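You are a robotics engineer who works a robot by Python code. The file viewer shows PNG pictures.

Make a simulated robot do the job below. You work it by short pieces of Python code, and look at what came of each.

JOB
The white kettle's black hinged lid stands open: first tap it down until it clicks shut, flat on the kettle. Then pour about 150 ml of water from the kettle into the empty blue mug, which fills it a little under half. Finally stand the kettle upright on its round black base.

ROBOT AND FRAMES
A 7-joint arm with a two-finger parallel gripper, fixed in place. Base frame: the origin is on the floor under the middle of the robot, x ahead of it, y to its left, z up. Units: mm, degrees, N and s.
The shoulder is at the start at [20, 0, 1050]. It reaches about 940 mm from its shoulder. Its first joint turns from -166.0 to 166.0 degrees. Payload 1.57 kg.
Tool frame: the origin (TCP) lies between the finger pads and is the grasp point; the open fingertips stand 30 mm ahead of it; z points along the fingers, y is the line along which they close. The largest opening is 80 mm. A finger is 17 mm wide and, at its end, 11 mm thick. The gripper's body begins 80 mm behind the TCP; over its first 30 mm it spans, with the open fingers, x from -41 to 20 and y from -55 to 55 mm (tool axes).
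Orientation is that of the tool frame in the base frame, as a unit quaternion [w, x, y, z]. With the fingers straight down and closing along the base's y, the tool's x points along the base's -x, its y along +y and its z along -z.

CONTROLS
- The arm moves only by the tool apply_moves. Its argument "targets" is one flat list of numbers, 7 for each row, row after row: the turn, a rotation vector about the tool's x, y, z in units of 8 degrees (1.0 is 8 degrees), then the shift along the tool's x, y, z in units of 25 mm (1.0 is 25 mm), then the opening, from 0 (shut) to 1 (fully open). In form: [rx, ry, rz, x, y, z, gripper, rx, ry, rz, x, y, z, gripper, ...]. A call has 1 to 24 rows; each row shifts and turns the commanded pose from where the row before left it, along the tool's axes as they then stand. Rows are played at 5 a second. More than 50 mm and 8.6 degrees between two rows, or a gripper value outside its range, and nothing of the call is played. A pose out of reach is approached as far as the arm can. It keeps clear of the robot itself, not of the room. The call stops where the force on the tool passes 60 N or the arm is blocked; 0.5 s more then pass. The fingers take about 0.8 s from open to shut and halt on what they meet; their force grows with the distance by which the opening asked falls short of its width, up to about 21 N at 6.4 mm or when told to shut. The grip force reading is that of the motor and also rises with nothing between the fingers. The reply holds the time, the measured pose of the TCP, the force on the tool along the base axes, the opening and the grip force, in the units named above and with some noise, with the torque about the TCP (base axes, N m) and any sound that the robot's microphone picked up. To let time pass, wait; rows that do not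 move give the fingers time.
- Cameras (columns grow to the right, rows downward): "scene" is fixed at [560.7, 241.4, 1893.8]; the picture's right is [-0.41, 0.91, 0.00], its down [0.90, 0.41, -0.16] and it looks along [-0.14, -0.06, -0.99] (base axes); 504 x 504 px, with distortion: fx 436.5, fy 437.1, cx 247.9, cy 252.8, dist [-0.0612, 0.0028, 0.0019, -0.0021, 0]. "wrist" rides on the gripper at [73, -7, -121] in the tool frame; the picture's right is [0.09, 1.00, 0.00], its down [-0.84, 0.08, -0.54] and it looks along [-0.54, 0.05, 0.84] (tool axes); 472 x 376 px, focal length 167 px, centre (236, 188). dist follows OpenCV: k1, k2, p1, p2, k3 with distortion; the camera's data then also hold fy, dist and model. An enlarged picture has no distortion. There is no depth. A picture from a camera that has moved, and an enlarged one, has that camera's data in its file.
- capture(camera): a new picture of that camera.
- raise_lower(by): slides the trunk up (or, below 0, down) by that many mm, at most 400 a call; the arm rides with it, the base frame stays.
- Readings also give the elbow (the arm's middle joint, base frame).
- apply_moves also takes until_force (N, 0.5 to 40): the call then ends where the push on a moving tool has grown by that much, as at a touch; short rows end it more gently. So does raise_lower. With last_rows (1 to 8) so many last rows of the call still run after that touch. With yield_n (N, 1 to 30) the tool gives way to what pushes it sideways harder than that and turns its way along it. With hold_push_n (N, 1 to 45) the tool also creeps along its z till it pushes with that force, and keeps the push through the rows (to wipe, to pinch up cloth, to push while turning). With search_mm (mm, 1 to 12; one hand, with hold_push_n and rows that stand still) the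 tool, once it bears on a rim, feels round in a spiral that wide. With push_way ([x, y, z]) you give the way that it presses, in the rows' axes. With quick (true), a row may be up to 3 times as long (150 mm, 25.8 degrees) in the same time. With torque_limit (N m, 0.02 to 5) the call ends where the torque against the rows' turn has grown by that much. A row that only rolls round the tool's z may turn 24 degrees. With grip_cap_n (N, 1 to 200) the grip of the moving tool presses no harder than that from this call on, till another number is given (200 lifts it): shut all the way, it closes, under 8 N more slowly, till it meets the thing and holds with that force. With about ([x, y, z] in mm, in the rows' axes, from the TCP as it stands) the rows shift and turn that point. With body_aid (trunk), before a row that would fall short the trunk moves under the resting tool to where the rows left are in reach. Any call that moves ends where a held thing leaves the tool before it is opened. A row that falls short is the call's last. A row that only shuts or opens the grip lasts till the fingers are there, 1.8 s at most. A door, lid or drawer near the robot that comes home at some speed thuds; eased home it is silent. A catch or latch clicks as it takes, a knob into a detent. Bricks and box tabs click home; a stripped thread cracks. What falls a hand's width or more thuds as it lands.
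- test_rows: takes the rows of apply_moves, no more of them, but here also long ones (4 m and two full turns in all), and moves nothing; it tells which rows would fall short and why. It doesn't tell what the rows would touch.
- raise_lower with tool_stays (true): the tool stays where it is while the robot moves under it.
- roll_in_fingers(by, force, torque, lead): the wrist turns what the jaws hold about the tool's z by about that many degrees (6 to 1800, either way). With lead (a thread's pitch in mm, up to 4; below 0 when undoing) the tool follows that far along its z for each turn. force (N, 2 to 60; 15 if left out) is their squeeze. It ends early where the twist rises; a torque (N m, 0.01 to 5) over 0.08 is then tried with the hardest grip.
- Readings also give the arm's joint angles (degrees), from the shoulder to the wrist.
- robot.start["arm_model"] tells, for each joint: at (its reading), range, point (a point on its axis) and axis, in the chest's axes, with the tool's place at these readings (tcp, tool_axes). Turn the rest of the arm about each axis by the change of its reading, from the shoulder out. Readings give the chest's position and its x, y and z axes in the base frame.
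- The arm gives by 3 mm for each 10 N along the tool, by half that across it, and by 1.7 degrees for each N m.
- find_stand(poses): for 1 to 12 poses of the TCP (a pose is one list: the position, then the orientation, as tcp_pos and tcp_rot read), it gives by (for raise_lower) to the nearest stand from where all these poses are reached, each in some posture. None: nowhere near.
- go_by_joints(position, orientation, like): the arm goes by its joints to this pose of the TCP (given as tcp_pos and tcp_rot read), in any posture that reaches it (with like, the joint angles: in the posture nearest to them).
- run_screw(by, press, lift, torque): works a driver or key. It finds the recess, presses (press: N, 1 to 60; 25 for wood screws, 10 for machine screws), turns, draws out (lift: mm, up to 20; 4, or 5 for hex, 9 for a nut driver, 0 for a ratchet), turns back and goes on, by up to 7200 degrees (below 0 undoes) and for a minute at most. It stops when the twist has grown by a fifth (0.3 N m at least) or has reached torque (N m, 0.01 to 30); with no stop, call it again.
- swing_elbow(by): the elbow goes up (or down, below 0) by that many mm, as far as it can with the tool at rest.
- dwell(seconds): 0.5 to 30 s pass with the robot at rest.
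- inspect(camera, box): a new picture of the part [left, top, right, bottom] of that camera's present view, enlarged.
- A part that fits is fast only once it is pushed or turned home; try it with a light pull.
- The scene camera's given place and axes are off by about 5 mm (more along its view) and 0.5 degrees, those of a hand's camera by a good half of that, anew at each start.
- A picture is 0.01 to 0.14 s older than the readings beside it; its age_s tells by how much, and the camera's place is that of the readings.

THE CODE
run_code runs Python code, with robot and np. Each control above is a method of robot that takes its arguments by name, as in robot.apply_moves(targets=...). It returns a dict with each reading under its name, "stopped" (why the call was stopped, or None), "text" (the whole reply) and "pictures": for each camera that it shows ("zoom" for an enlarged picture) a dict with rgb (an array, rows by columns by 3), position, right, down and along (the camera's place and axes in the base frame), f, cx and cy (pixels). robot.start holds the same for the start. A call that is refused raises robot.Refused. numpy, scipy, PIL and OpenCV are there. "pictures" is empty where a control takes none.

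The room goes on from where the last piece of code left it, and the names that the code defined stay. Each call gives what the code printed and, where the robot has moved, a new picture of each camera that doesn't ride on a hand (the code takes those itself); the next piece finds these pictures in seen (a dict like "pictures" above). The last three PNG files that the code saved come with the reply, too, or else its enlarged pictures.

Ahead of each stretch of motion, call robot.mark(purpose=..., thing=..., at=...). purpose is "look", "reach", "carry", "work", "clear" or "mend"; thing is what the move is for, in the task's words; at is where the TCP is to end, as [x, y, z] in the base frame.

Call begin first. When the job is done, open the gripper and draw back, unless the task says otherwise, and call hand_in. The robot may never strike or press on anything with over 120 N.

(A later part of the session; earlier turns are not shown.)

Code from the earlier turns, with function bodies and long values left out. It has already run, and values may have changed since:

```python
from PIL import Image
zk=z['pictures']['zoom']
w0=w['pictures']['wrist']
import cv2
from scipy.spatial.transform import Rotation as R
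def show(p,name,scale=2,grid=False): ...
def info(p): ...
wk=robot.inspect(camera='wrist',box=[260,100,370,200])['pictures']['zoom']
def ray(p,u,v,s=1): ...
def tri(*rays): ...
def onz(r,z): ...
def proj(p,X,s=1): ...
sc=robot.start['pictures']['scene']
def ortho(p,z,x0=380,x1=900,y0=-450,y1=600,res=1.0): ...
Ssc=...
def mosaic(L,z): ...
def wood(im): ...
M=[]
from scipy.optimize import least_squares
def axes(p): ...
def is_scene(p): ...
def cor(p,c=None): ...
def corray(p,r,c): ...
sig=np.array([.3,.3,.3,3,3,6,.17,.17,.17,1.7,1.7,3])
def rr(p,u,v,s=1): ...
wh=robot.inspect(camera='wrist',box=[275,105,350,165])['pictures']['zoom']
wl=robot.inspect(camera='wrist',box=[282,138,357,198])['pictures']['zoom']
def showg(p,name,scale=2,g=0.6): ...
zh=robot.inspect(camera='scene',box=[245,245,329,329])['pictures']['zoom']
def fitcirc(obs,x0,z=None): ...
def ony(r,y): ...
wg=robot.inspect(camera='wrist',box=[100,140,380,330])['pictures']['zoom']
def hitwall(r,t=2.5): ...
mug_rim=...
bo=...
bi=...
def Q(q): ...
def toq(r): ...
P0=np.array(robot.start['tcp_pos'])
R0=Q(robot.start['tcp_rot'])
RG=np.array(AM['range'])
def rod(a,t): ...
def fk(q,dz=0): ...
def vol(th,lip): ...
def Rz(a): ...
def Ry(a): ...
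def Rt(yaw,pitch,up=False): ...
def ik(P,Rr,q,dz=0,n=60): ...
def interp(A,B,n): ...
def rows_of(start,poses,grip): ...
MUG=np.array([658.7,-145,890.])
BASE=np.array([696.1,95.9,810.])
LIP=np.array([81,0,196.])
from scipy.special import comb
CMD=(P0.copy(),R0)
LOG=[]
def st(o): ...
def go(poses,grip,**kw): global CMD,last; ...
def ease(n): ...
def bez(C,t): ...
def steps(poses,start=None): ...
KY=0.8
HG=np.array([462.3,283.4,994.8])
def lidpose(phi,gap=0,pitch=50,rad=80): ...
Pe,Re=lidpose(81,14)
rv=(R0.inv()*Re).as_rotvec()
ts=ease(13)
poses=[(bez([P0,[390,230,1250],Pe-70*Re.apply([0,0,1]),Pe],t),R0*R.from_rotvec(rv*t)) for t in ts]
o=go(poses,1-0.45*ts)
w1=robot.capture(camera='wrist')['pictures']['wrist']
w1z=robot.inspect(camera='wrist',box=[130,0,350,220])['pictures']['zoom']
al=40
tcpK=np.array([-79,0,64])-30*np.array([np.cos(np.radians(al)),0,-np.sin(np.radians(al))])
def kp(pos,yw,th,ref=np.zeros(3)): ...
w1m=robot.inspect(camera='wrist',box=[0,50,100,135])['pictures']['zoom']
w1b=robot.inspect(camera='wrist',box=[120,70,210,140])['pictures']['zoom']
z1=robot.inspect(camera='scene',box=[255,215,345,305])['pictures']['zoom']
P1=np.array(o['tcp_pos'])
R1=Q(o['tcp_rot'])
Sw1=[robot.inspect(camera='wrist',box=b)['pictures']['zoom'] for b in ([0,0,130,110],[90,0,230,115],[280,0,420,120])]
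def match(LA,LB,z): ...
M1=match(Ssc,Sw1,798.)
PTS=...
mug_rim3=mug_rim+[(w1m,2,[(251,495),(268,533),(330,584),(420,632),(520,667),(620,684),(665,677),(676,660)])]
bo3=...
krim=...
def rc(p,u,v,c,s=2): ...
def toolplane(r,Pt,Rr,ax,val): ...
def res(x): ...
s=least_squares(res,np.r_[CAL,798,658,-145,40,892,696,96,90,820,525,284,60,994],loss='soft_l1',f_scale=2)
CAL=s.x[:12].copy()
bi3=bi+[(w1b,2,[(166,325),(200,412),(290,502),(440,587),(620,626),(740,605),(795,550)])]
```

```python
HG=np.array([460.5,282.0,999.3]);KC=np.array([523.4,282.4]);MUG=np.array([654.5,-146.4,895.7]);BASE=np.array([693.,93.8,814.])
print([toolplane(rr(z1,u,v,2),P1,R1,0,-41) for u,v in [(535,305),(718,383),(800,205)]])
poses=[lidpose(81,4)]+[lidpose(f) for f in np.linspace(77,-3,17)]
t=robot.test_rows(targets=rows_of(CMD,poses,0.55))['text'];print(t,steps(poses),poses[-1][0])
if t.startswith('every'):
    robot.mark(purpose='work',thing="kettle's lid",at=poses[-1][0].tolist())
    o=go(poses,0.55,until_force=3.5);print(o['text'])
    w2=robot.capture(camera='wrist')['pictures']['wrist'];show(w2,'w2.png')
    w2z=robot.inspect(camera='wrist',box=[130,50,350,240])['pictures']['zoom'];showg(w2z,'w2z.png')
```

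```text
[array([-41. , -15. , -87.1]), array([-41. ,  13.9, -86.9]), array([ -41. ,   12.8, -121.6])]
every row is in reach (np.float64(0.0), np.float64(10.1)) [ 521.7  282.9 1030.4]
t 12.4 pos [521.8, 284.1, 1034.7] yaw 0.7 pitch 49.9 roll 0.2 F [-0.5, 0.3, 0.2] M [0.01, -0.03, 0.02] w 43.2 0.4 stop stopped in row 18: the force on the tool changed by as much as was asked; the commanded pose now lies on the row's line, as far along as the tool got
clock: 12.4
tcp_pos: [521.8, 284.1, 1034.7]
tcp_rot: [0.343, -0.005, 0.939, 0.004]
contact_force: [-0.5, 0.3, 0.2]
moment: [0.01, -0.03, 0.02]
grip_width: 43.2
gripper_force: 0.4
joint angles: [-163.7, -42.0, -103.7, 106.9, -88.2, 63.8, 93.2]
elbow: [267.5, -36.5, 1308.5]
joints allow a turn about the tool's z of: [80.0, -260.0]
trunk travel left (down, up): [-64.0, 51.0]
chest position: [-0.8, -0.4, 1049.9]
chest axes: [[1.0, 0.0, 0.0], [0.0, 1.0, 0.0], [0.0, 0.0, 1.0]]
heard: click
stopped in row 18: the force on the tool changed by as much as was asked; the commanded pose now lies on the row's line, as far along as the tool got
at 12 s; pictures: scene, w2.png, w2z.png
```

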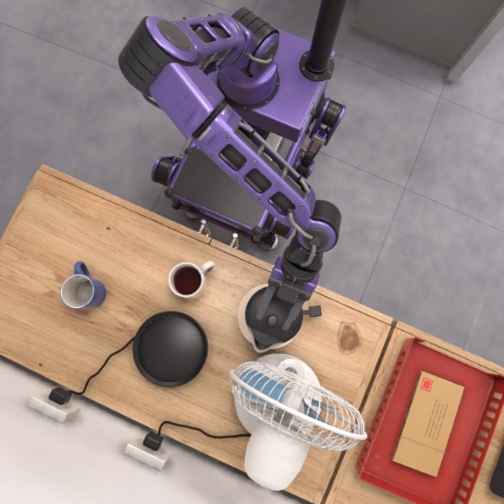

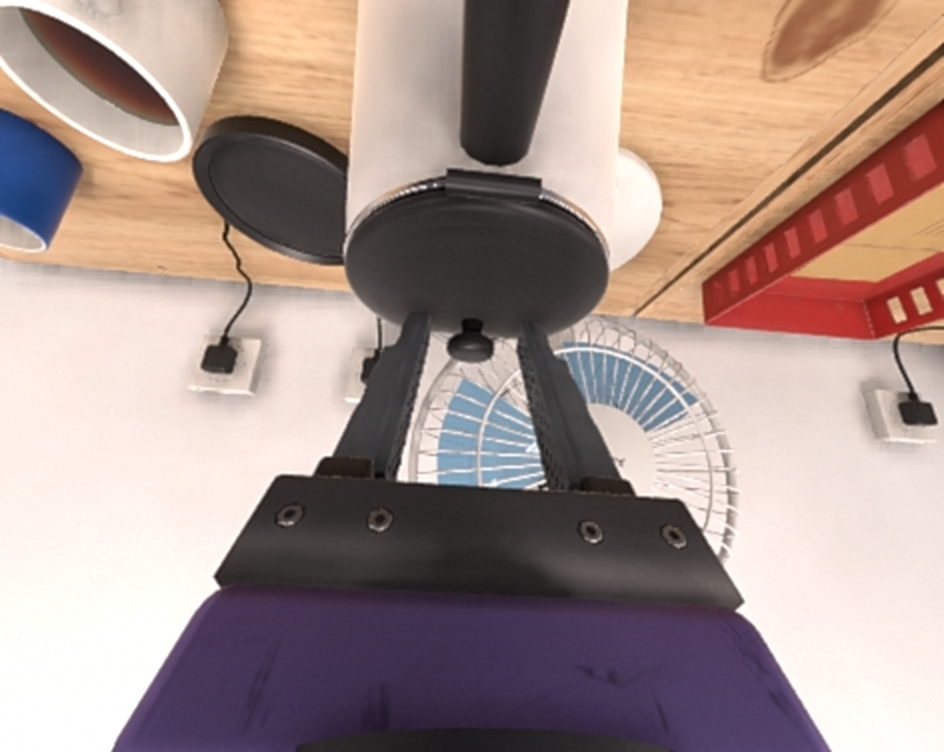

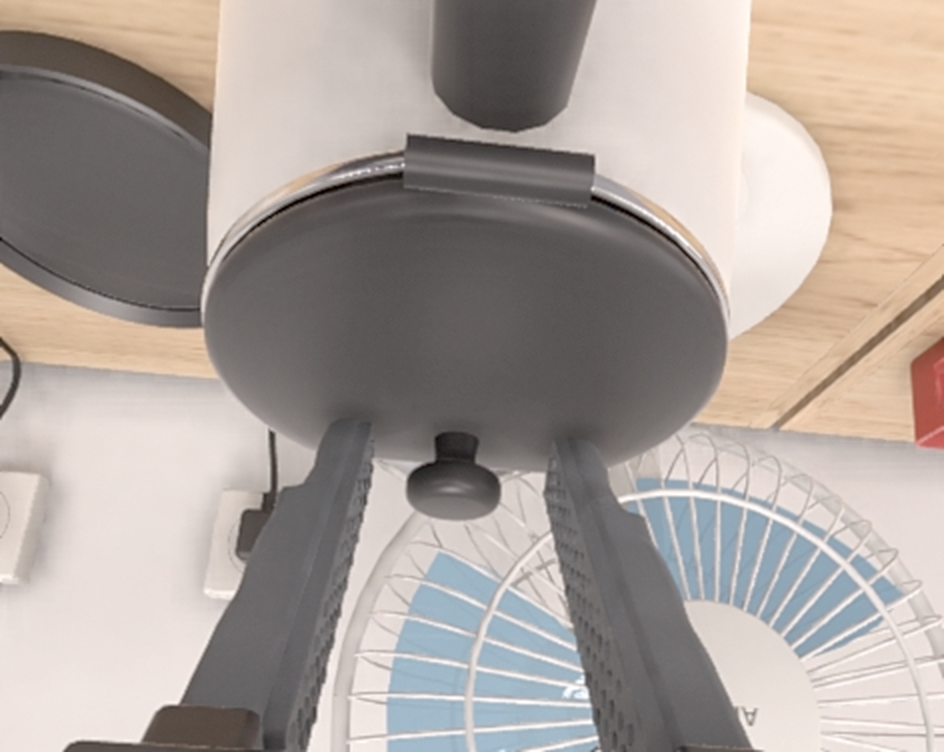

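```python
print('knob closed',ony(rr(w2z,454,490,2),282.9))
z2=robot.inspect(camera='scene',box=[225,265,325,365])['pictures']['zoom']; showg(z2,'z2.png',g=0.7)
print('hinge',tri(rr(wh,526,548,2),rr(w1z,466,383,2),rr(w2z,500,171,2)))
for u,v in [(299,286),(345,165),(375,108),(470,160),(535,200),(555,260),(550,340),(520,430),(483,520)]:
    r_=rr(wh,u,v,2);print(ony(r_,281.6))
q2=np.array(o['joint angles'])
print(fk(q2)[0])
KB=np.array([523.4,282.4,799.4])
Pg,Rg=kp(KB,0.5,0);print('grasp',Pg)
for Pm,pm in [([440,283,1075],48),([390,283,1060],46),([350,283,1030],45),([330,283,990],43)]:
    A=(np.array(Pm,float),Rt(0.5,pm))
    poses=interp(CMD,A,8)
    print(Pm,robot.test_rows(targets=rows_of(CMD,poses,0.55))['text'])
    print('   on:',robot.test_rows(targets=rows_of(CMD,poses+interp(A,(Pg,Rg),10),0.55))['text'])
```

```text
knob closed [ 538.5  282.9 1017.4]
hinge (array([460.6, 282.4, 998.4]), [0.4, 0.7, 0.9])
[446.1 281.6 837.1]
[414.1 281.6 845.1]
[399.2 281.6 854. ]
[400.  281.6 917. ]
[401.3 281.6 954. ]
[409.6 281.6 971.3]
[423.3 281.6 980.6]
[441.6 281.6 981.3]
[461.7 281.6 978.9]
[ 520.7  283.5 1035.2]
grasp [421.4 281.5 882.7]
[440, 283, 1075] every row is in reach
   on: would fall short: row 14, 15, 16, 17, 18 (row 14: joint 1 at its end (1 is at the shoulder); short by 13.0 mm and 1.0 degrees; another posture of the arm reaches the last pose; with body_aid the robot looks for a place from which the rows are in reach)
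[390, 283, 1060] every row is in reach
   on: would fall short: row 13, 14, 15, 16, 17, 18 (row 13: joint 1 at its end (1 is at the shoulder); short by 19.0 mm and 1.0 degrees; another posture of the arm reaches the last pose; with body_aid the robot looks for a place from which the rows are in reach)
[350, 283, 1030] every row is in reach
   on: would fall short: row 10, 11, 12, 13, 14, 15, 16, 17, 18 (row 10: joint 1 at its end (1 is at the shoulder); short by 9.0 mm and 1.0 degrees; another posture of the arm reaches the last pose; with body_aid the robot looks for a place from which the rows are in reach)
[330, 283, 990] would fall short: row 7, 8 (row 7: joint 1 at its end (1 is at the shoulder); short by 26.0 mm and 1.0 degrees; another posture of the arm reaches the last pose; with body_aid the robot looks for a place from which the rows are in reach)
   on: would fall short: row 7, 8, 9, 10, 11, 13, 15 (row 7: joint 1 at its end (1 is at the shoulder); short by 26.0 mm and 1.0 degrees; another posture of the arm reaches the last pose; with body_aid the robot looks for a place from which the rows are in reach)
at 12 s; pictures: scene, z2.png
```

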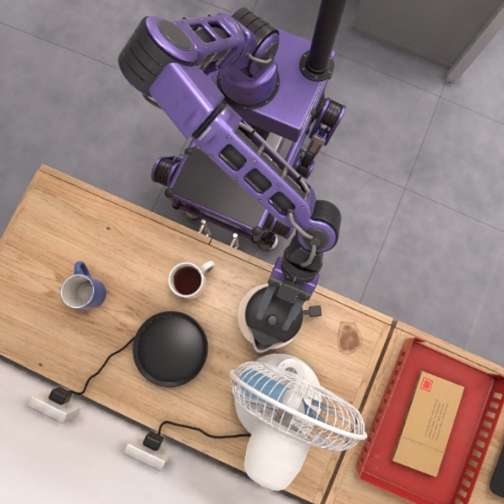

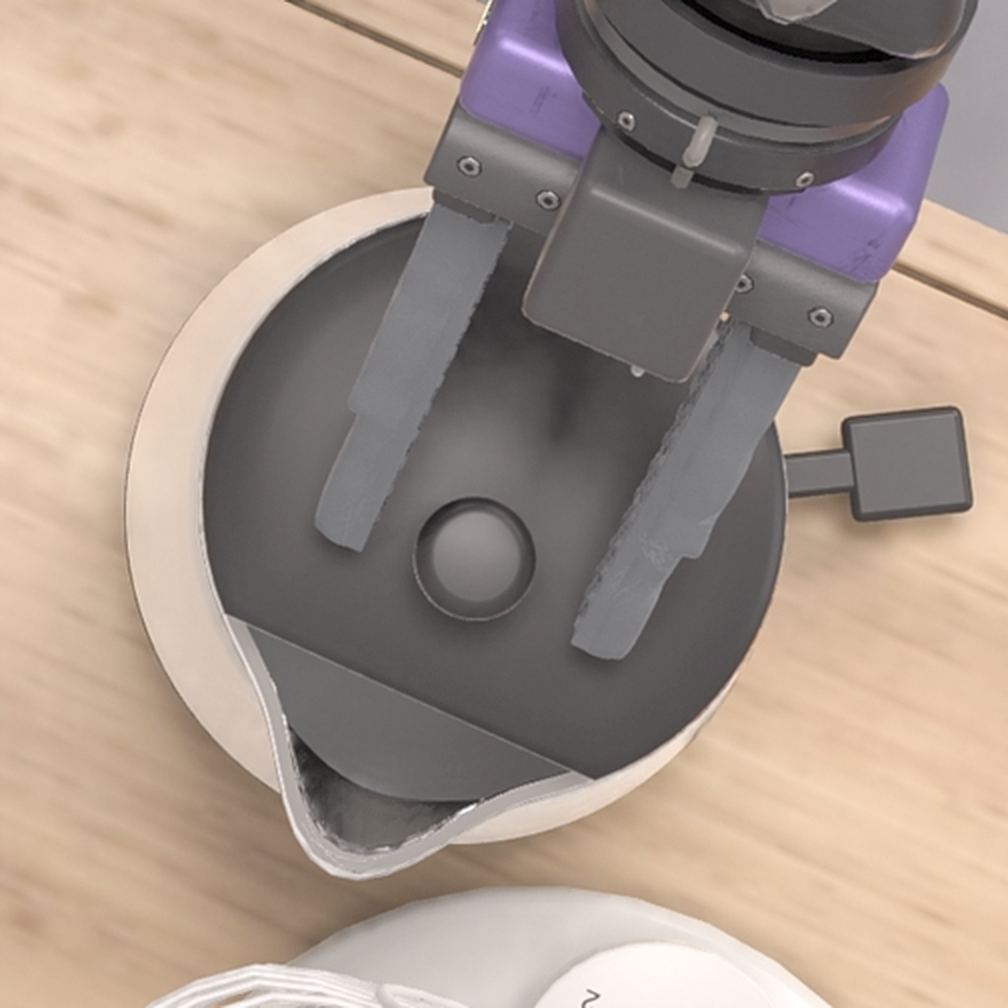

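```python
def ikfix(P,Rr,q,j,dz=0,n=80):
    q=np.array(q,float);Rm=Rr.as_matrix();m=np.ones(7);m[j]=0
    for it in range(n):
        p,Rc,pts,ax=fk(q,dz)
        e=np.r_[(P-p)/300,R.from_matrix(Rm@Rc.T).as_rotvec()]
        if np.linalg.norm(e)<1e-4:break
        J=np.r_[np.cross(ax,p-pts).T/300,ax.T]*m
        dq=J.T@np.linalg.solve(J@J.T+1e-5*np.eye(6),e)
        q=np.clip(q+np.degrees(dq)*min(1,0.1/np.abs(dq).max()),RG[:,0],RG[:,1])
    return q,np.linalg.norm(e)*300
# obstacle cloud
HL=np.array([[446,837],[414,845],[400,856],[400,917],[401,954],[409.6,971],[423,980.6],[462,980]])
hp=np.vstack([np.linspace(HL[i],HL[i+1],12) for i in range(len(HL)-1)]);hp=np.c_[hp[:,0],np.full(len(hp),281.6),hp[:,1]]
hand=np.array([[x,y,z] for x in(-8,8) for y in(-33,-22,22,33) for z in range(-70,31,10)]+[[x,y,z] for x in(-41,0,20) for y in(-55,-20,0,20,55) for z in(-80,-110)]+[[x,y,z] for x in(55,95) for y in(-30,-7,15) for z in(-105,-140)])
def clear(p,Rm):
    X=hand@Rm.T+p
    d1=np.linalg.norm(X[:,None]-hp[None],axis=2).min()-11.5
    rad=np.linalg.norm(X[:,:2]-KC,axis=1)-np.interp(X[:,2],[800,995],[81,60]);dz=X[:,2]-1008
    d2=np.hypot(np.maximum(rad,0),np.maximum(dz,0)).min()
    d3=np.linalg.norm(X-[537,283,1015],axis=1).min()-13
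    return min(d1,d2,d3)
for Pm,pm in [([480,283,1075],50),([440,283,1075],50),([400,283,1060],50)]:
    A=(np.array(Pm,float),Rt(0.5,pm));q=q2.copy()
    for P,Rr in interp(CMD,A,10): q,e=ikfix(P,Rr,q,0)
    print('A',Pm,q.round(0),round(e,1))
    for Pb,pb in [([345,281.5,985],43),([335,281.5,955],40)]:
      for j1 in (-30,-20,-10,-3):
        qb,e=ikfix(np.array(Pb),Rt(0.5,pb),[j1,25,50+j1,135,-110,50,120],0)
        if e>1: continue
        T=[fk(q+(qb-q)*t) for t in np.linspace(0,1,21)]
        dev=max(np.linalg.norm(T[i][0]-(T[0][0]+(T[-1][0]-T[0][0])*i/20)) for i in range(21))
        print('   B',Pb,qb.round(0),'dev',round(dev),'mid',T[10][0],'clear',round(min(clear(t[0],t[1]) for t in T)))
```

```text
A [480, 283, 1075] [-164.  -26. -108.  110.  -73.   56.   90.] 0.0
   B [345, 281.5, 985] [-30.  10.  32. 136. -84.  45. 129.] dev 152 mid [ 399.5  284.1 1178.7] clear 28
   B [345, 281.5, 985] [-20.  11.  43. 136. -85.  47. 129.] dev 158 mid [ 397.4  284.  1183. ] clear 27
   B [345, 281.5, 985] [-10.  14.  54. 136. -86.  50. 129.] dev 164 mid [ 395.1  284.9 1184.5] clear 26
   B [345, 281.5, 985] [ -3.  17.  62. 136. -88.  54. 130.] dev 167 mid [ 393.2  286.6 1182.5] clear 25
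   B [335, 281.5, 955] [-30.  16.  35. 139. -94.  52. 142.] dev 163 mid [ 394.8  289.5 1172.4] clear 23
   B [335, 281.5, 955] [-20.  19.  47. 139. -95.  56. 141.] dev 168 mid [ 392.7  289.3 1173.5] clear 21
   B [335, 281.5, 955] [-10.  24.  58. 139. -97.  62. 141.] dev 172 mid [ 390.3  290.5 1170. ] clear 20
   B [335, 281.5, 955] [ -3.  30.  68. 139. -99.  69. 140.] dev 174 mid [ 387.9  293.  1161.5] clear 17
A [440, 283, 1075] [-164.  -17. -109.  115.  -67.   51.   91.] 0.0
   B [345, 281.5, 985] [-30.  10.  32. 136. -84.  45. 129.] dev 103 mid [ 387.8  285.8 1130.1] clear 28
   B [345, 281.5, 985] [-20.  11.  43. 136. -85.  47. 129.] dev 106 mid [ 386.9  285.5 1131.5] clear 27
   B [345, 281.5, 985] [-10.  14.  54. 136. -86.  50. 129.] dev 109 mid [ 385.8  285.6 1130.3] clear 27
   B [345, 281.5, 985] [ -3.  17.  62. 136. -88.  54. 130.] dev 110 mid [ 384.9  286.1 1126.6] clear 24
   B [335, 281.5, 955] [-30.  16.  35. 139. -94.  52. 142.] dev 113 mid [ 384.3  287.8 1122.8] clear 23
   B [335, 281.5, 955] [-20.  19.  47. 139. -95.  56. 141.] dev 115 mid [ 383.4  286.8 1121.4] clear 23
   B [335, 281.5, 955] [-10.  24.  58. 139. -97.  62. 141.] dev 117 mid [ 382.3  286.1 1115.5] clear 18
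   B [335, 281.5, 955] [ -3.  30.  68. 139. -99.  69. 140.] dev 117 mid [ 380.8  286.1 1105.9] clear 12
A [400, 283, 1060] [-164.  -12. -108.  121.  -64.   48.   96.] 0.0
   B [345, 281.5, 985] [-30.  10.  32. 136. -84.  45. 129.] dev 73 mid [ 372.8  284.  1093. ] clear 28
   B [345, 281.5, 985] [-20.  11.  43. 136. -85.  47. 129.] dev 75 mid [ 372.5  283.4 1092.8] clear 28
   B [345, 281.5, 985] [-10.  14.  54. 136. -86.  50. 129.] dev 75 mid [ 372.   282.9 1090.3] clear 26
   B [345, 281.5, 985] [ -3.  17.  62. 136. -88.  54. 130.] dev 76 mid [ 371.5  282.4 1085.8] clear 23
   B [335, 281.5, 955] [-30.  16.  35. 139. -94.  52. 142.] dev 83 mid [ 370.1  283.7 1085.7] clear 24
   B [335, 281.5, 955] [-20.  19.  47. 139. -95.  56. 141.] dev 83 mid [ 369.9  282.  1082.9] clear 21
   B [335, 281.5, 955] [-10.  24.  58. 139. -97.  62. 141.] dev 84 mid [ 369.5  280.1 1076.1] clear 15
   B [335, 281.5, 955] [ -3.  30.  68. 139. -99.  69. 140.] dev 85 mid [ 368.6  278.4 1066.3] clear 9
at 12 s; pictures: none, as the robot has not moved
```

```python
CMD=(np.array([521.8,282.9,1034.7]),Rt(KY,50))
PB=np.array([340,281.5,970.]);RB=Rt(0.5,42)
robot.mark(purpose='reach',thing="kettle's handle",at=Pg.tolist())
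ts=ease(6)
poses=[(bez([CMD[0],[490,283,1070],[440,283,1075],[400,283,1060]],t),Rt(KY,50)) for t in ts]
o=go(poses,0.55);q=np.array(o['joint angles']);print(q)
qb,e=ikfix(PB,RB,[-20,15,45,137,-90,51,135],0)
T=[fk(q+(qb-q)*t) for t in np.linspace(0,1,21)]
cl=min(clear(t[0],t[1]) for t in T);print(qb,e,T[10][0],cl)
if cl>15 and T[10][0][2]<1160:
    o=robot.go_by_joints(position=PB.tolist(),orientation=[float(v) for v in toq(RB)],like=qb.tolist());print(o['text']);CMD=(PB,RB)
    w3=robot.capture(camera='wrist')['pictures']['wrist'];show(w3,'w3.png')
    w3z=robot.inspect(camera='wrist',box=[110,20,380,255])['pictures']['zoom'];showg(w3z,'w3z.png')
    z3=robot.inspect(camera='scene',box=[220,235,340,355])['pictures']['zoom']; showg(z3,'z3.png',g=0.7)
```

```text
t 14.0 pos [398.9, 282.7, 1058.8] yaw 0.6 pitch 49.8 roll 0.3 F [-0.3, -0.6, -0.5] M [0.0, 0.01, 0.03] w 43.2 0.1 stop None
[-155.8  -29.6  -89.2  121.7  -78.4   65.2  103.2]
[-20.   14.6  44.5 137.  -89.5  50.4 134.8] 3.36464479126781e-06 [ 360.6  281.6 1164. ] 27.407846032696817
at 14 s; pictures: scene
```

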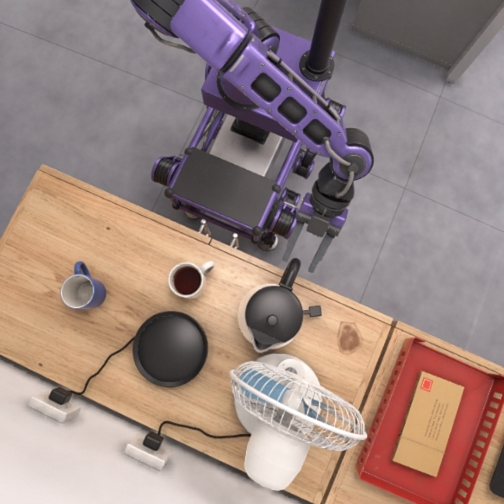

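```python
qb,e=ikfix(PB,RB,[-15,15,45,137,-90,51,135],0)
T=[fk(q+(qb-q)*t) for t in np.linspace(0,1,21)]
cl=min(clear(t[0],t[1]) for t in T);print(qb,e,T[10][0],cl)
if cl>15:
    o=robot.go_by_joints(position=PB.tolist(),orientation=[float(v) for v in toq(RB)],like=qb.tolist());print(o['text']);CMD=(PB,RB)
    w3=robot.capture(camera='wrist')['pictures']['wrist'];show(w3,'w3.png')
    w3z=robot.inspect(camera='wrist',box=[110,20,380,255])['pictures']['zoom'];showg(w3z,'w3z.png')
    z3=robot.inspect(camera='scene',box=[220,235,340,355])['pictures']['zoom']; showg(z3,'z3.png',g=0.7)
```

```text
[-15.   16.   50.1 137.  -90.2  52.4 134.8] 0.005847223464795086 [ 359.6  281.9 1164.7] 27.059648798144465
clock: 20.8
tcp_pos: [340.5, 280.7, 969.2]
tcp_rot: [0.408, -0.007, 0.913, 0.003]
contact_force: [0.4, 0.0, -0.3]
moment: [0.02, 0.0, 0.0]
grip_width: 43.2
gripper_force: 0.0
joint angles: [-16.2, 15.2, 48.7, 137.3, -90.1, 51.5, 134.8]
elbow: [125.4, 57.9, 1388.5]
trunk travel left (down, up): [-64.0, 51.0]
chest position: [1.7, -0.1, 1049.7]
chest axes: [[1.0, 0.0, 0.0], [0.0, 1.0, 0.0], [0.0, 0.0, 1.0]]
at 21 s; pictures: scene, w3.png, w3z.png, z3.png
```

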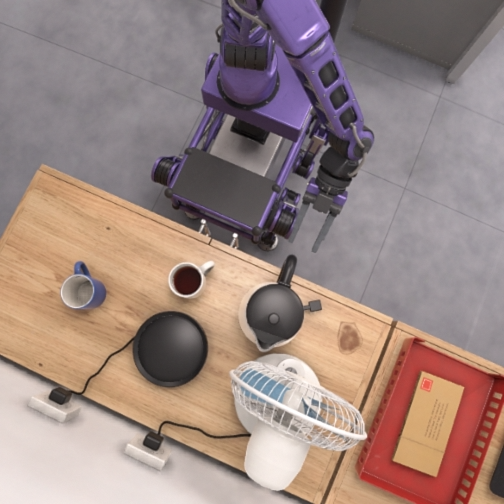

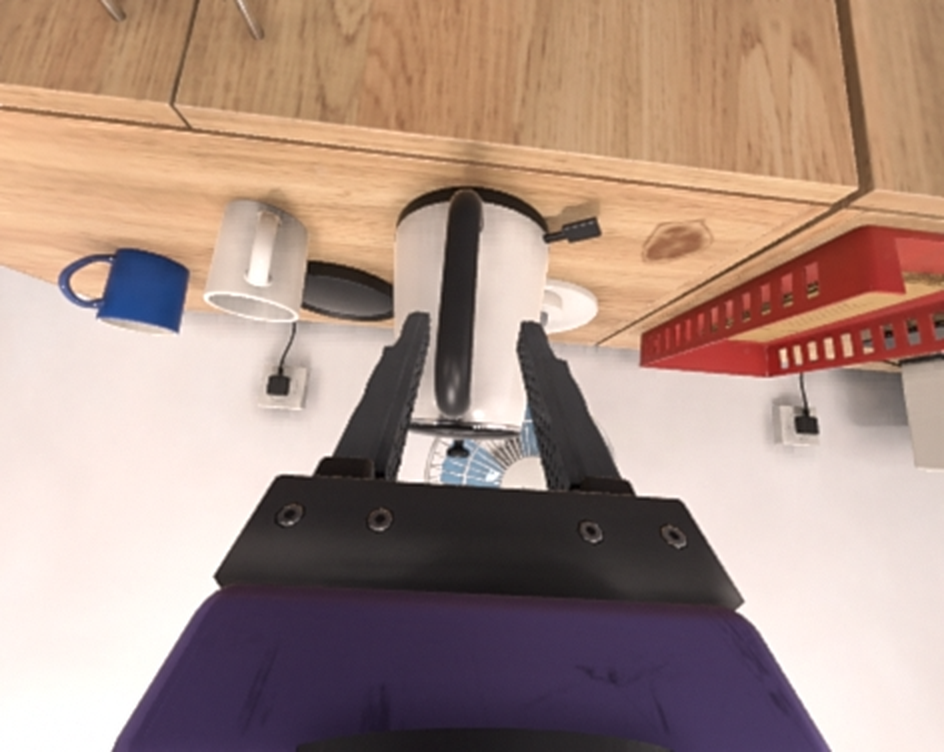

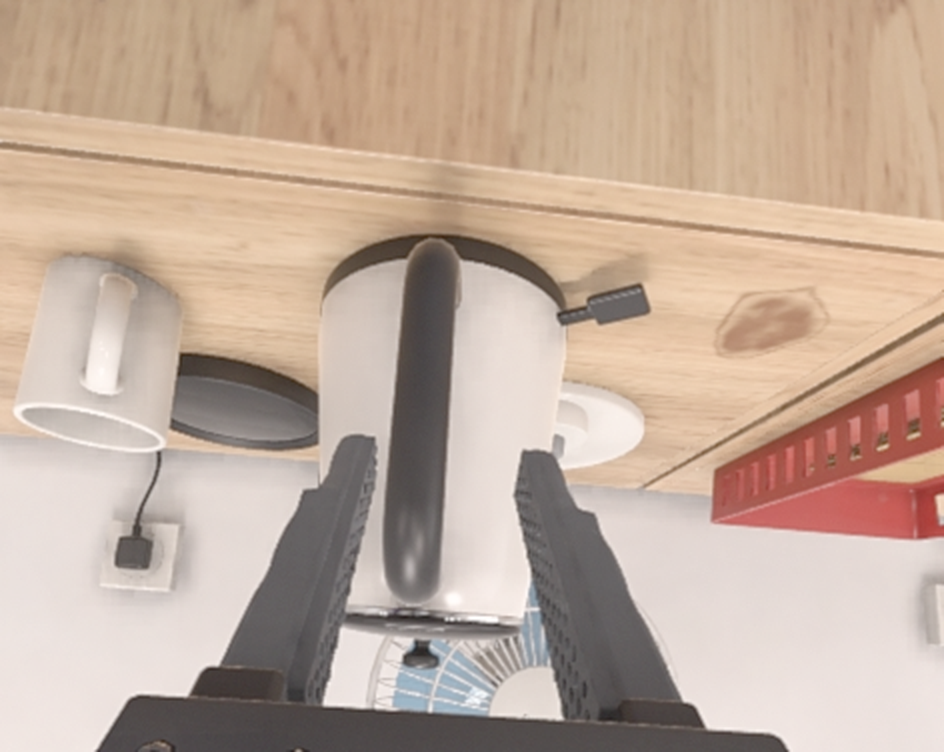

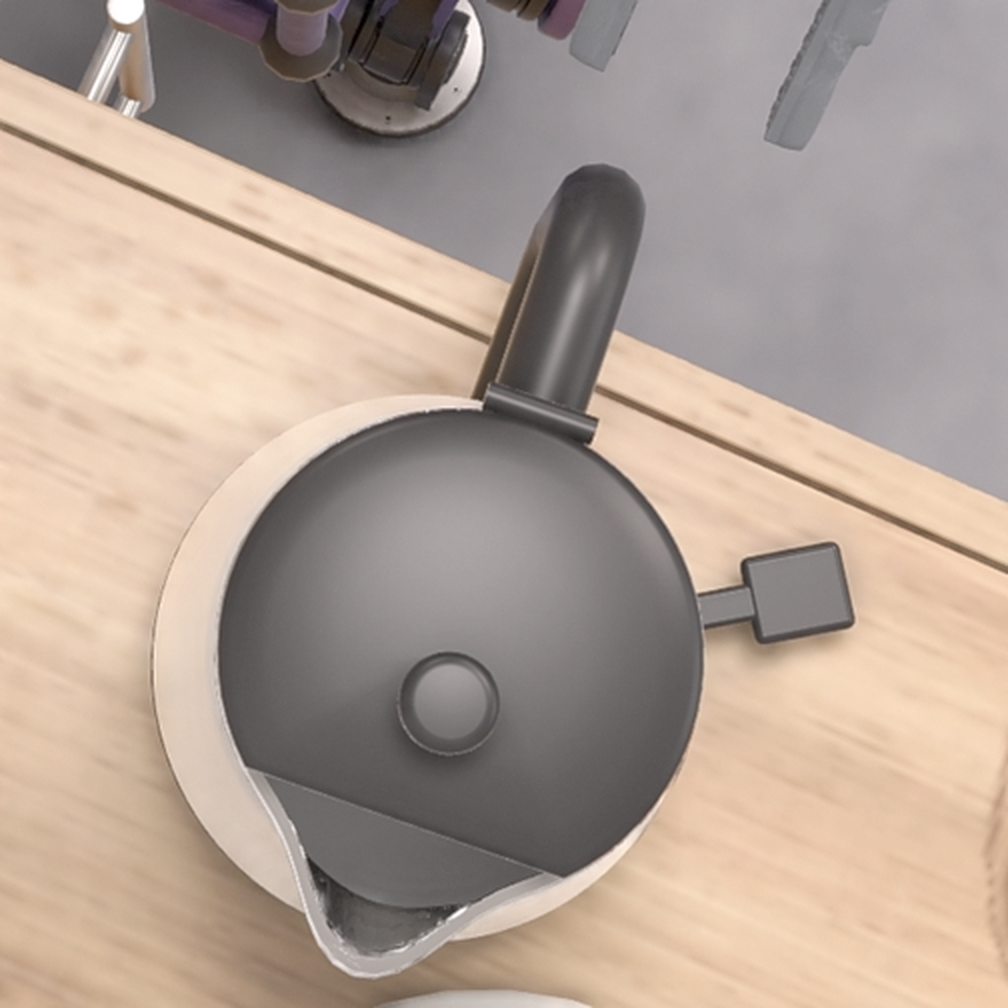

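```python
sN=robot.capture(camera='scene')['pictures']['scene']
d=np.abs(sN['rgb'].astype(int)-sc['rgb'].astype(int)).max(2)
Image.fromarray(np.clip(d*3,0,255).astype(np.uint8)).resize((1008,1008)).save('diff.png')
print('bottom old',fitcirc([(zk,2,[(109,620),(120,540),(160,447),(230,378),(320,343),(120,715),(165,800),(225,856),(440,907),(500,893)])],[530,285,80],810))
print('bottom',fitcirc([(z3,2,[(152,660),(165,575),(210,490),(280,428),(360,399),(430,394),(165,755),(215,843),(280,902),(470,938),(540,917)])],[530,285,80],810))
kn=tri(rr(z3,449,703,2),rr(w3z,420,661,2));print('knob',kn, 'before',tri(rr(z2,475,558,2),rr(w2z,454,490,2)))
he=onz(rr(z3,616,168,2),965);sp=onz(rr(z3,366,977,2),995.4);hg=onz(rr(z3,543,412,2),999)
print(he,hg,sp,np.degrees(np.arctan2(*(sp-he)[1::-1])))
print('old',onz(rr(zh,632,160,2),965),onz(rr(zk,298,939,2),995.4))
a=onz(rr(z3,246,767,2),998);b=onz(rr(z3,564,877,2),998);print(a,b,np.degrees(np.arctan2(-(b-a)[0],(b-a)[1])))
def onx(r,x):
    o_,d=r;return o_+d*(x-o_[0])/d[0]
for uv in [(402,300),(456,300),(394,420),(450,420),(384,550),(443,550),(432,238),(412,604)]: print(uv,onx(rr(w3z,*uv,2),397))
```

```text
bottom old (array([523.1, 282.7,  80.9]), array([-0.9, -0.8,  0.6,  0.9, -0.6,  0.5,  0.6,  0. , -0.4,  0.2]))
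bottom (array([519.1, 282.1,  80.1]), array([-0.6, -0.1,  0.5,  0.8, -0.1, -0.6, -0.1, -0.2,  0.4, -0.1,  0.2]))
knob (array([ 532.6,  283.5, 1020.8]), [0.1, 0.1]) before (array([ 536.5,  282.6, 1018.2]), [0.2, 0.2])
[388.6 271.3 965. ] [457.8 277.5 999. ] [599.7 292.3 995.4] 5.705042970598297
old [391.7 282.3 965. ] [605.  284.6 995.4]
[565.9 245.8 998. ] [558.7 326.3 998. ] 5.141262634984494
(402, 300) [397.  260.7 867.7]
(456, 300) [397.  282.8 865.1]
(394, 420) [397.  261.9 919.5]
(450, 420) [397.  284.  917.3]
(384, 550) [397.  262.5 971.4]
(443, 550) [397.  284.9 969.6]
(432, 238) [397.  270.8 838. ]
(412, 604) [397.  274.8 991. ]
at 21 s; pictures: diff.png
```

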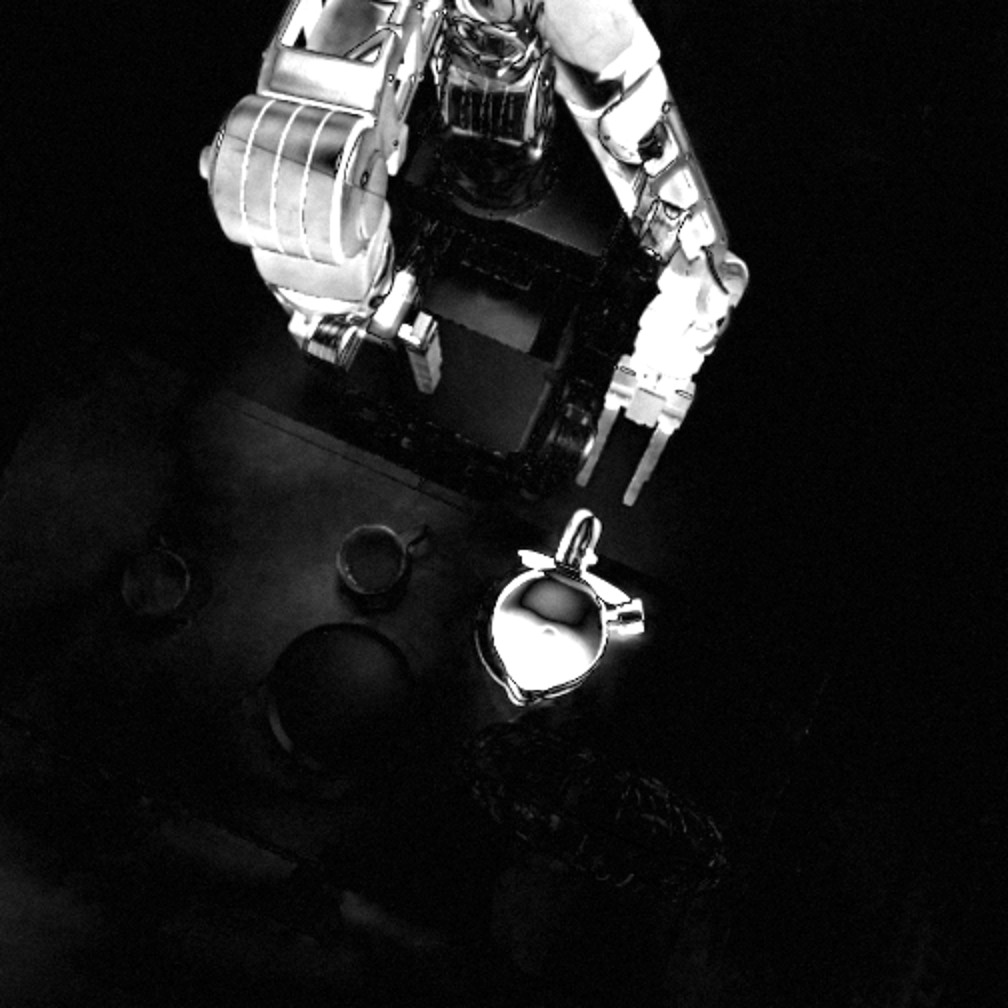

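```python
KC=np.array([519.3,283.2]);KY=5.2;KB=np.r_[KC,799.4]
for uv in [(322,300),(318,400),(320,470),(566,335),(560,400),(553,450),(526,580)]:
    o_,d=rr(w3z,*uv,2);t=(KC-o_[:2])@d[:2]/(d[:2]@d[:2]);X=o_+t*d;print(uv,round(np.linalg.norm(X[:2]-KC),1),round(X[2]-799.4))
Pg,Rg=kp(KB,KY,0);print(Pg,tcpK)
for yaw in (-25,-35,-45):
    W=[(Pg,Rg),kp(KB+[0,0,110],KY,0),kp([540,120,920],yaw/2,5),kp([570,-60,915],yaw,25),kp(MUG+[0,0,50],yaw,65,LIP),kp(MUG+[0,0,25],yaw,75,LIP),kp(MUG+[0,0,25],yaw,82,LIP),kp([570,-60,915],yaw,25),kp(BASE+[0,0,100],-30,0),kp(BASE,-30,0)]
    print(robot.test_rows(targets=rows_of(CMD,W,0.5))['text'])
```

```text
(322, 300) 79.7 6
(318, 400) 75.3 71
(320, 470) 69.5 113
(566, 335) 77.4 15
(560, 400) 75.3 58
(553, 450) 72.3 89
(526, 580) 59.7 169
[417.7 274.  882.7] [-102.     0.    83.3]
every row is in reach
every row is in reach
every row is in reach
at 21 s; pictures: scene
```

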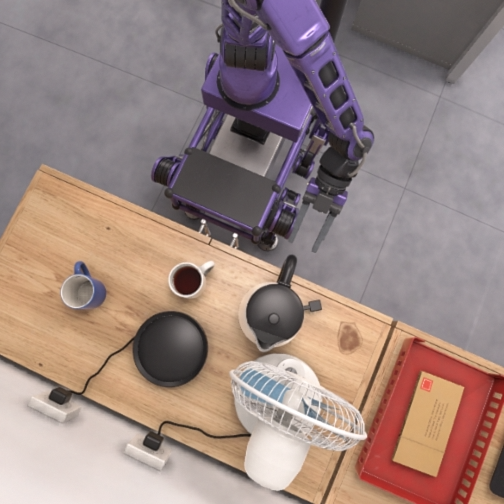

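```python
tcpK=np.array([-102.7,0,83.3])
Pg,Rg=kp(KB,KY,0)
ts=ease(9);rv=(CMD[1].inv()*Rg).as_rotvec()
poses=[(bez([CMD[0],[343,268,945],Pg-60*Rg.apply([0,0,1]),Pg],t),CMD[1]*R.from_rotvec(rv*min(1,t*1.6))) for t in ts]
print(robot.test_rows(targets=rows_of(CMD,poses,0.55))['text'])
robot.mark(purpose='reach',thing="kettle's handle",at=Pg.tolist())
o=go(poses,0.55);print(o['text'],Pg)
w4=robot.capture(camera='wrist')['pictures']['wrist'];show(w4,'w4.png')
z4=robot.inspect(camera='scene',box=[220,235,340,355])['pictures']['zoom']; showg(z4,'z4.png',g=0.7)
```

```text
every row is in reach
t 22.9 pos [416.7, 274.2, 882.0] yaw 5.3 pitch 40.1 roll -0.1 F [0.6, 0.1, 0.1] M [-0.03, 0.0, 0.0] w 43.2 0.0 stop None
clock: 22.9
tcp_pos: [416.7, 274.2, 882.0]
tcp_rot: [0.422, -0.042, 0.906, 0.019]
contact_force: [0.6, 0.1, 0.1]
moment: [-0.03, 0.0, 0.0]
grip_width: 43.2
gripper_force: 0.0
joint angles: [-14.7, 34.4, 38.0, 134.2, -120.3, 54.8, 146.9]
elbow: [233.1, 77.7, 1330.5]
joints allow a turn about the tool's z of: [80.0, -360.0]
trunk travel left (down, up): [-64.0, 51.0]
chest position: [1.9, -0.1, 1049.8]
chest axes: [[1.0, 0.0, -0.0002], [0.0, 1.0, -0.0001], [0.0002, 0.0001, 1.0]] [417.  273.9 882.7]
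at 23 s; pictures: scene, w4.png, z4.png
```

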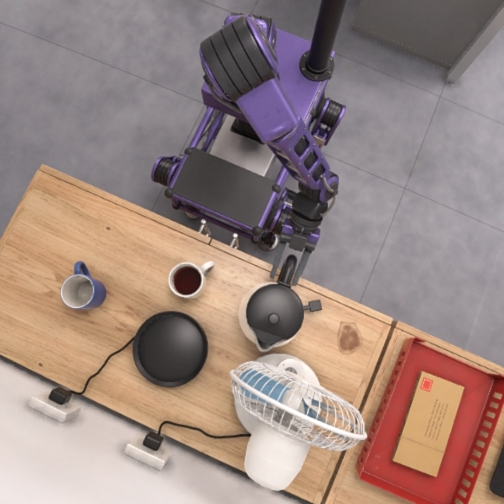

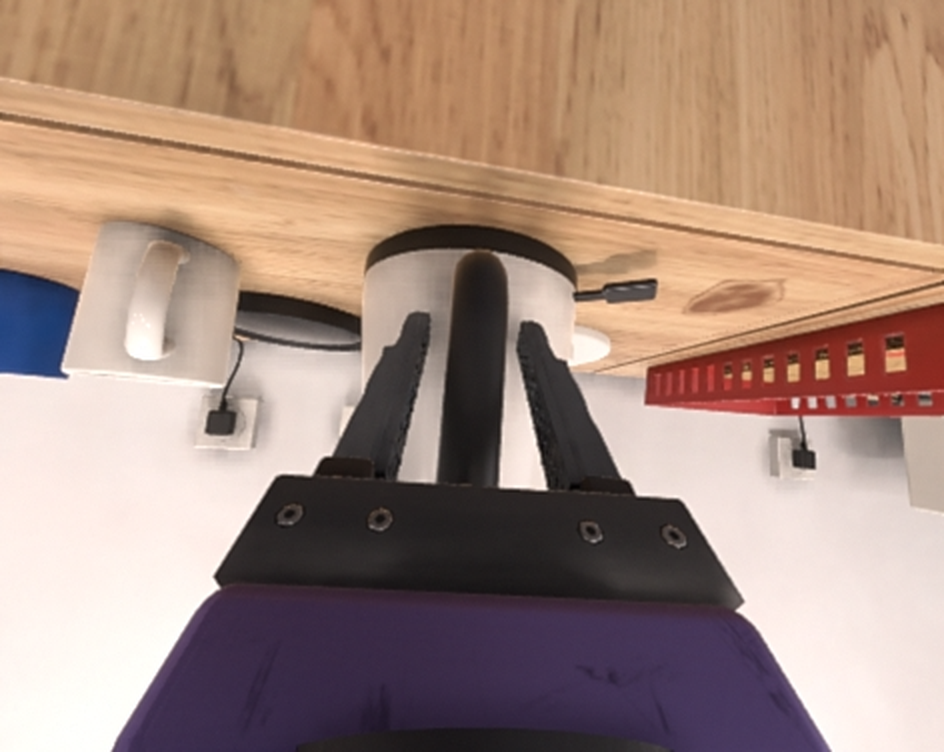

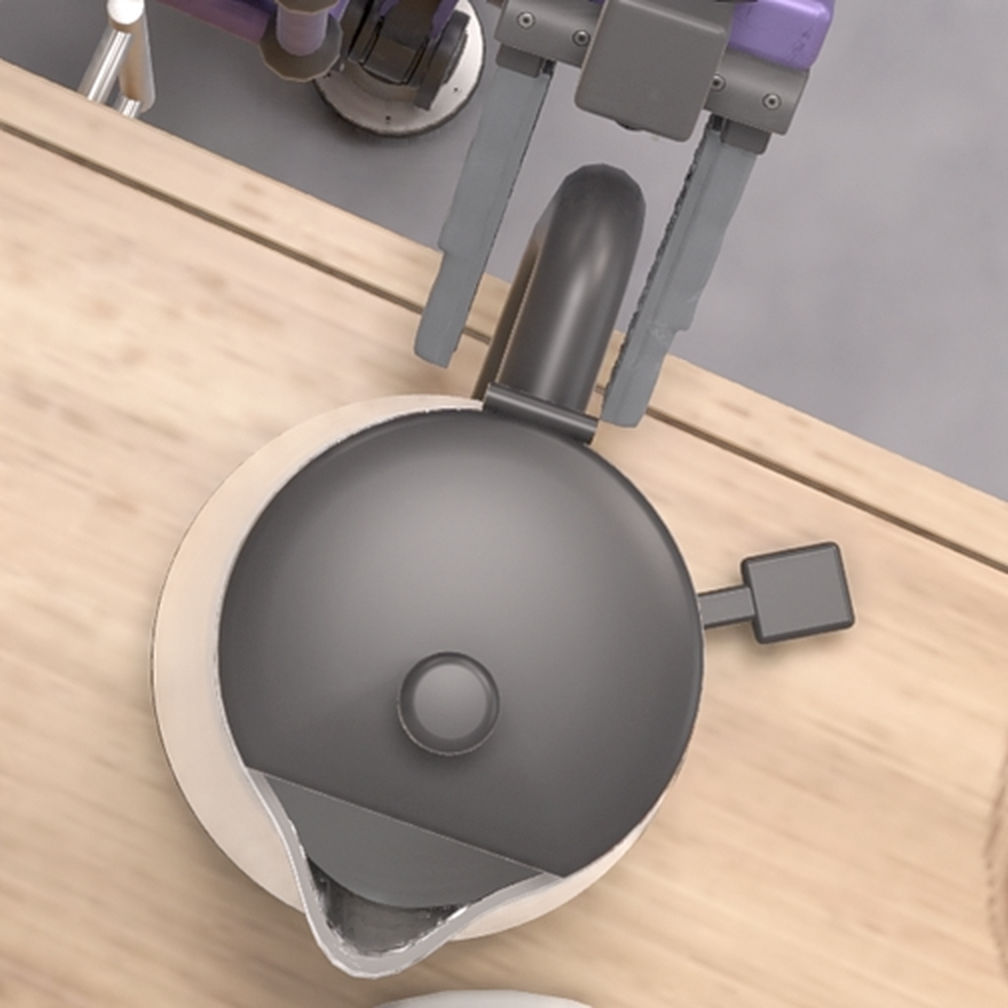

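```python
P4=np.array(o['tcp_pos']);R4=Q(o['tcp_rot'])
for uv,y in [((447,366),-21.6),((604,418),21.6)]:
    for xx in (-8.5,-5):
        T=toolplane(rr(z4,*uv,2),P4,R4,0,xx);W_=P4+R4.apply(T);print(T,W_,Rz(-KY).apply(W_-KB))
w4z=robot.inspect(camera='wrist',box=[170,100,340,245])['pictures']['zoom'];showg(w4z,'w4z.png')
z4z=robot.inspect(camera='scene',box=[260,240,320,300])['pictures']['zoom']; showg(z4z,'z4z.png',g=0.7)
```

```text
[ -8.5 -23.5  24.2] [442.7 253.  873. ] [-79.  -23.1  73.6]
[ -5.  -23.4  26.5] [442.3 253.1 868.8] [-79.5 -23.   69.4]
[-8.5 22.7 23.9] [438.3 299.  873.1] [-79.3  23.   73.7]
[-5.  23.  26.2] [437.8 299.2 868.9] [-79.7  23.3  69.5]
at 23 s; pictures: w4z.png, z4z.png
```

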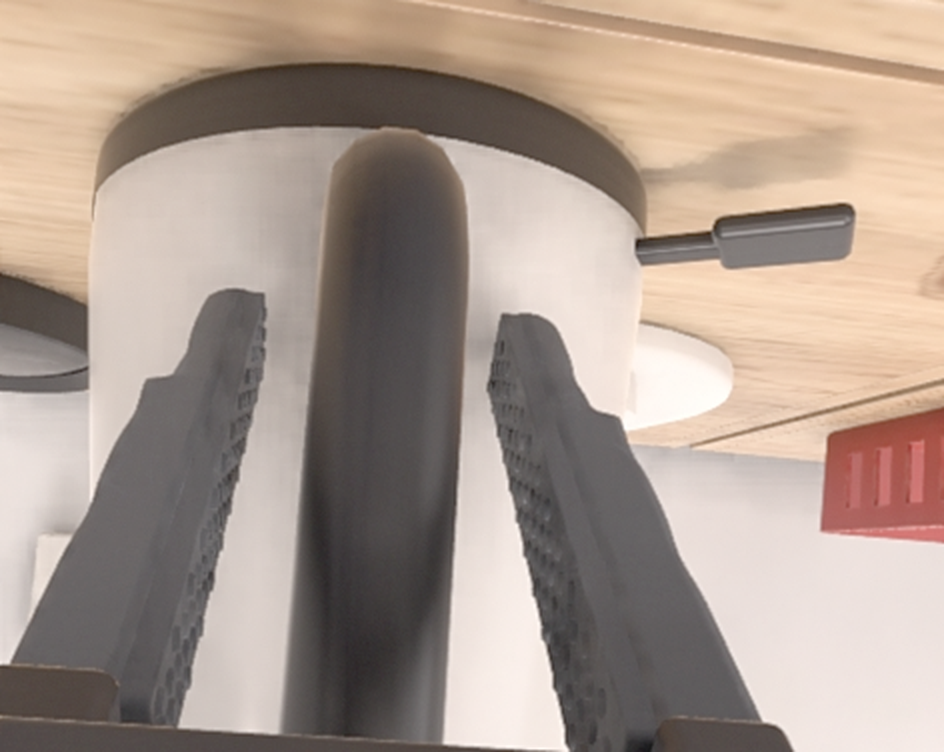

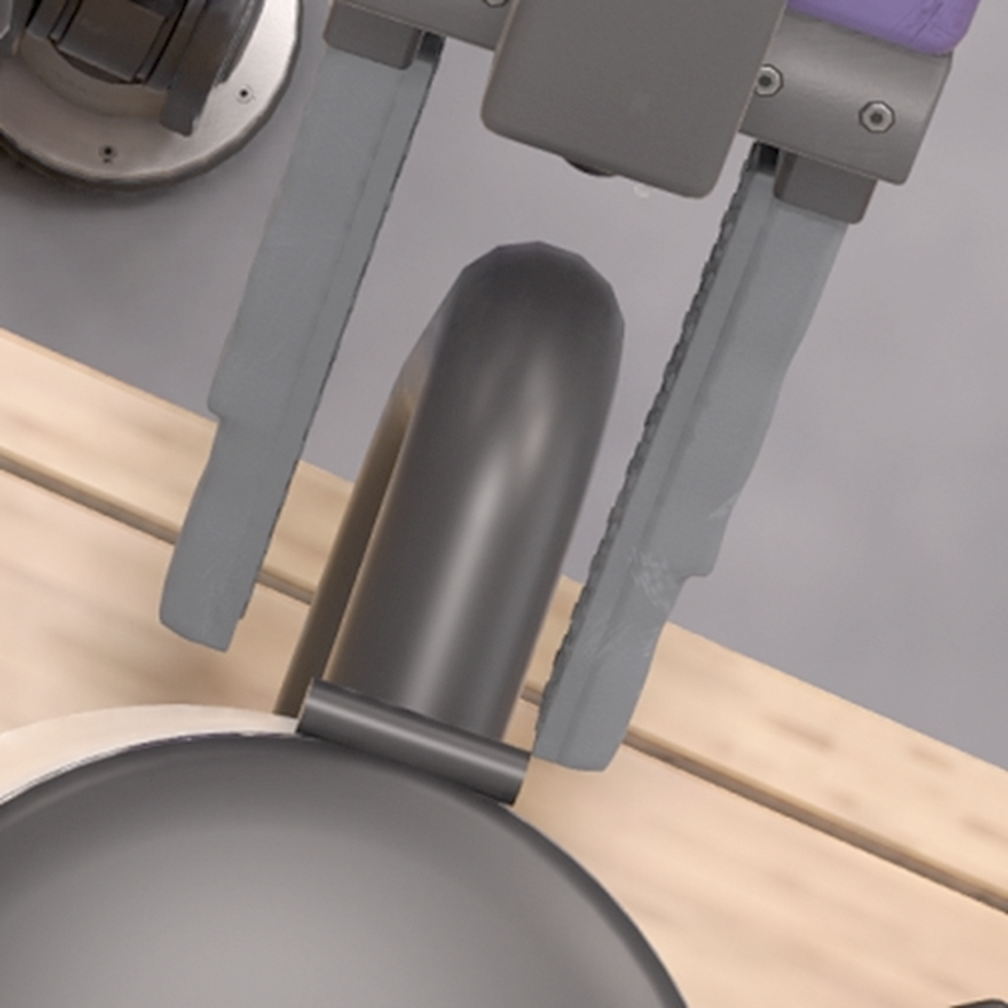

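```python
tcpK=np.array([-98.5,0,83.3])
Pg,Rg=kp(KB,KY,0)
robot.mark(purpose='reach',thing="kettle's handle",at=Pg.tolist())
o=go([(Pg,Rg),(Pg,Rg),(Pg,Rg)],[0.45,0,0])
og=o;P5=np.array(o['tcp_pos']);R5=Q(o['tcp_rot'])
w5z=robot.inspect(camera='wrist',box=[170,100,340,245])['pictures']['zoom'];showg(w5z,'w5z.png')
z5=robot.inspect(camera='scene',box=[220,235,340,355])['pictures']['zoom']
if 15<o['grip_width']<28:
    robot.mark(purpose='carry',thing='kettle',at=kp(MUG+[0,0,50],-30,60,LIP)[0].tolist())
    poses=[kp(KB+np.array([-4,-2,32])*t,KY,-2*t) for t in ease(5)]
    o=go(poses,0);print(o['text'],CMD[0])
    w6z=robot.inspect(camera='wrist',box=[170,100,340,245])['pictures']['zoom'];showg(w6z,'w6z.png')
    z6=robot.inspect(camera='scene',box=[220,235,340,355])['pictures']['zoom']; showg(z6,'z6.png',g=0.7)
```

```text
t 23.8 pos [420.5, 275.0, 882.1] yaw 5.3 pitch 40.0 roll 0.0 F [-1.8, 0.7, -0.2] M [-0.03, -0.01, -0.05] w 22.9 20.8 stop None
t 25.1 pos [415.1, 272.7, 910.8] yaw 5.1 pitch 38.1 roll 0.1 F [2.5, -0.9, -8.6] M [-0.08, 0.03, 0.0] w 22.9 20.7 stop None
clock: 25.1
tcp_pos: [415.1, 272.7, 910.8]
tcp_rot: [0.437, -0.04, 0.898, 0.02]
contact_force: [2.5, -0.9, -8.6]
moment: [-0.08, 0.03, 0.0]
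grip_width: 22.9
gripper_force: 20.7
joint angles: [-14.2, 29.7, 39.3, 135.3, -117.9, 54.1, 145.6]
elbow: [212.5, 73.0, 1349.7]
joints allow a turn about the tool's z of: [70.0, -330.0]
trunk travel left (down, up): [-64.0, 51.0]
chest position: [2.1, 0.1, 1049.7]
chest axes: [[1.0, 0.0, -0.0005], [0.0, 1.0, -0.0003], [0.0005, 0.0003, 1.0]] [414.4 272.  911.2]
at 25 s; pictures: scene, w5z.png, w6z.png, z6.png
```

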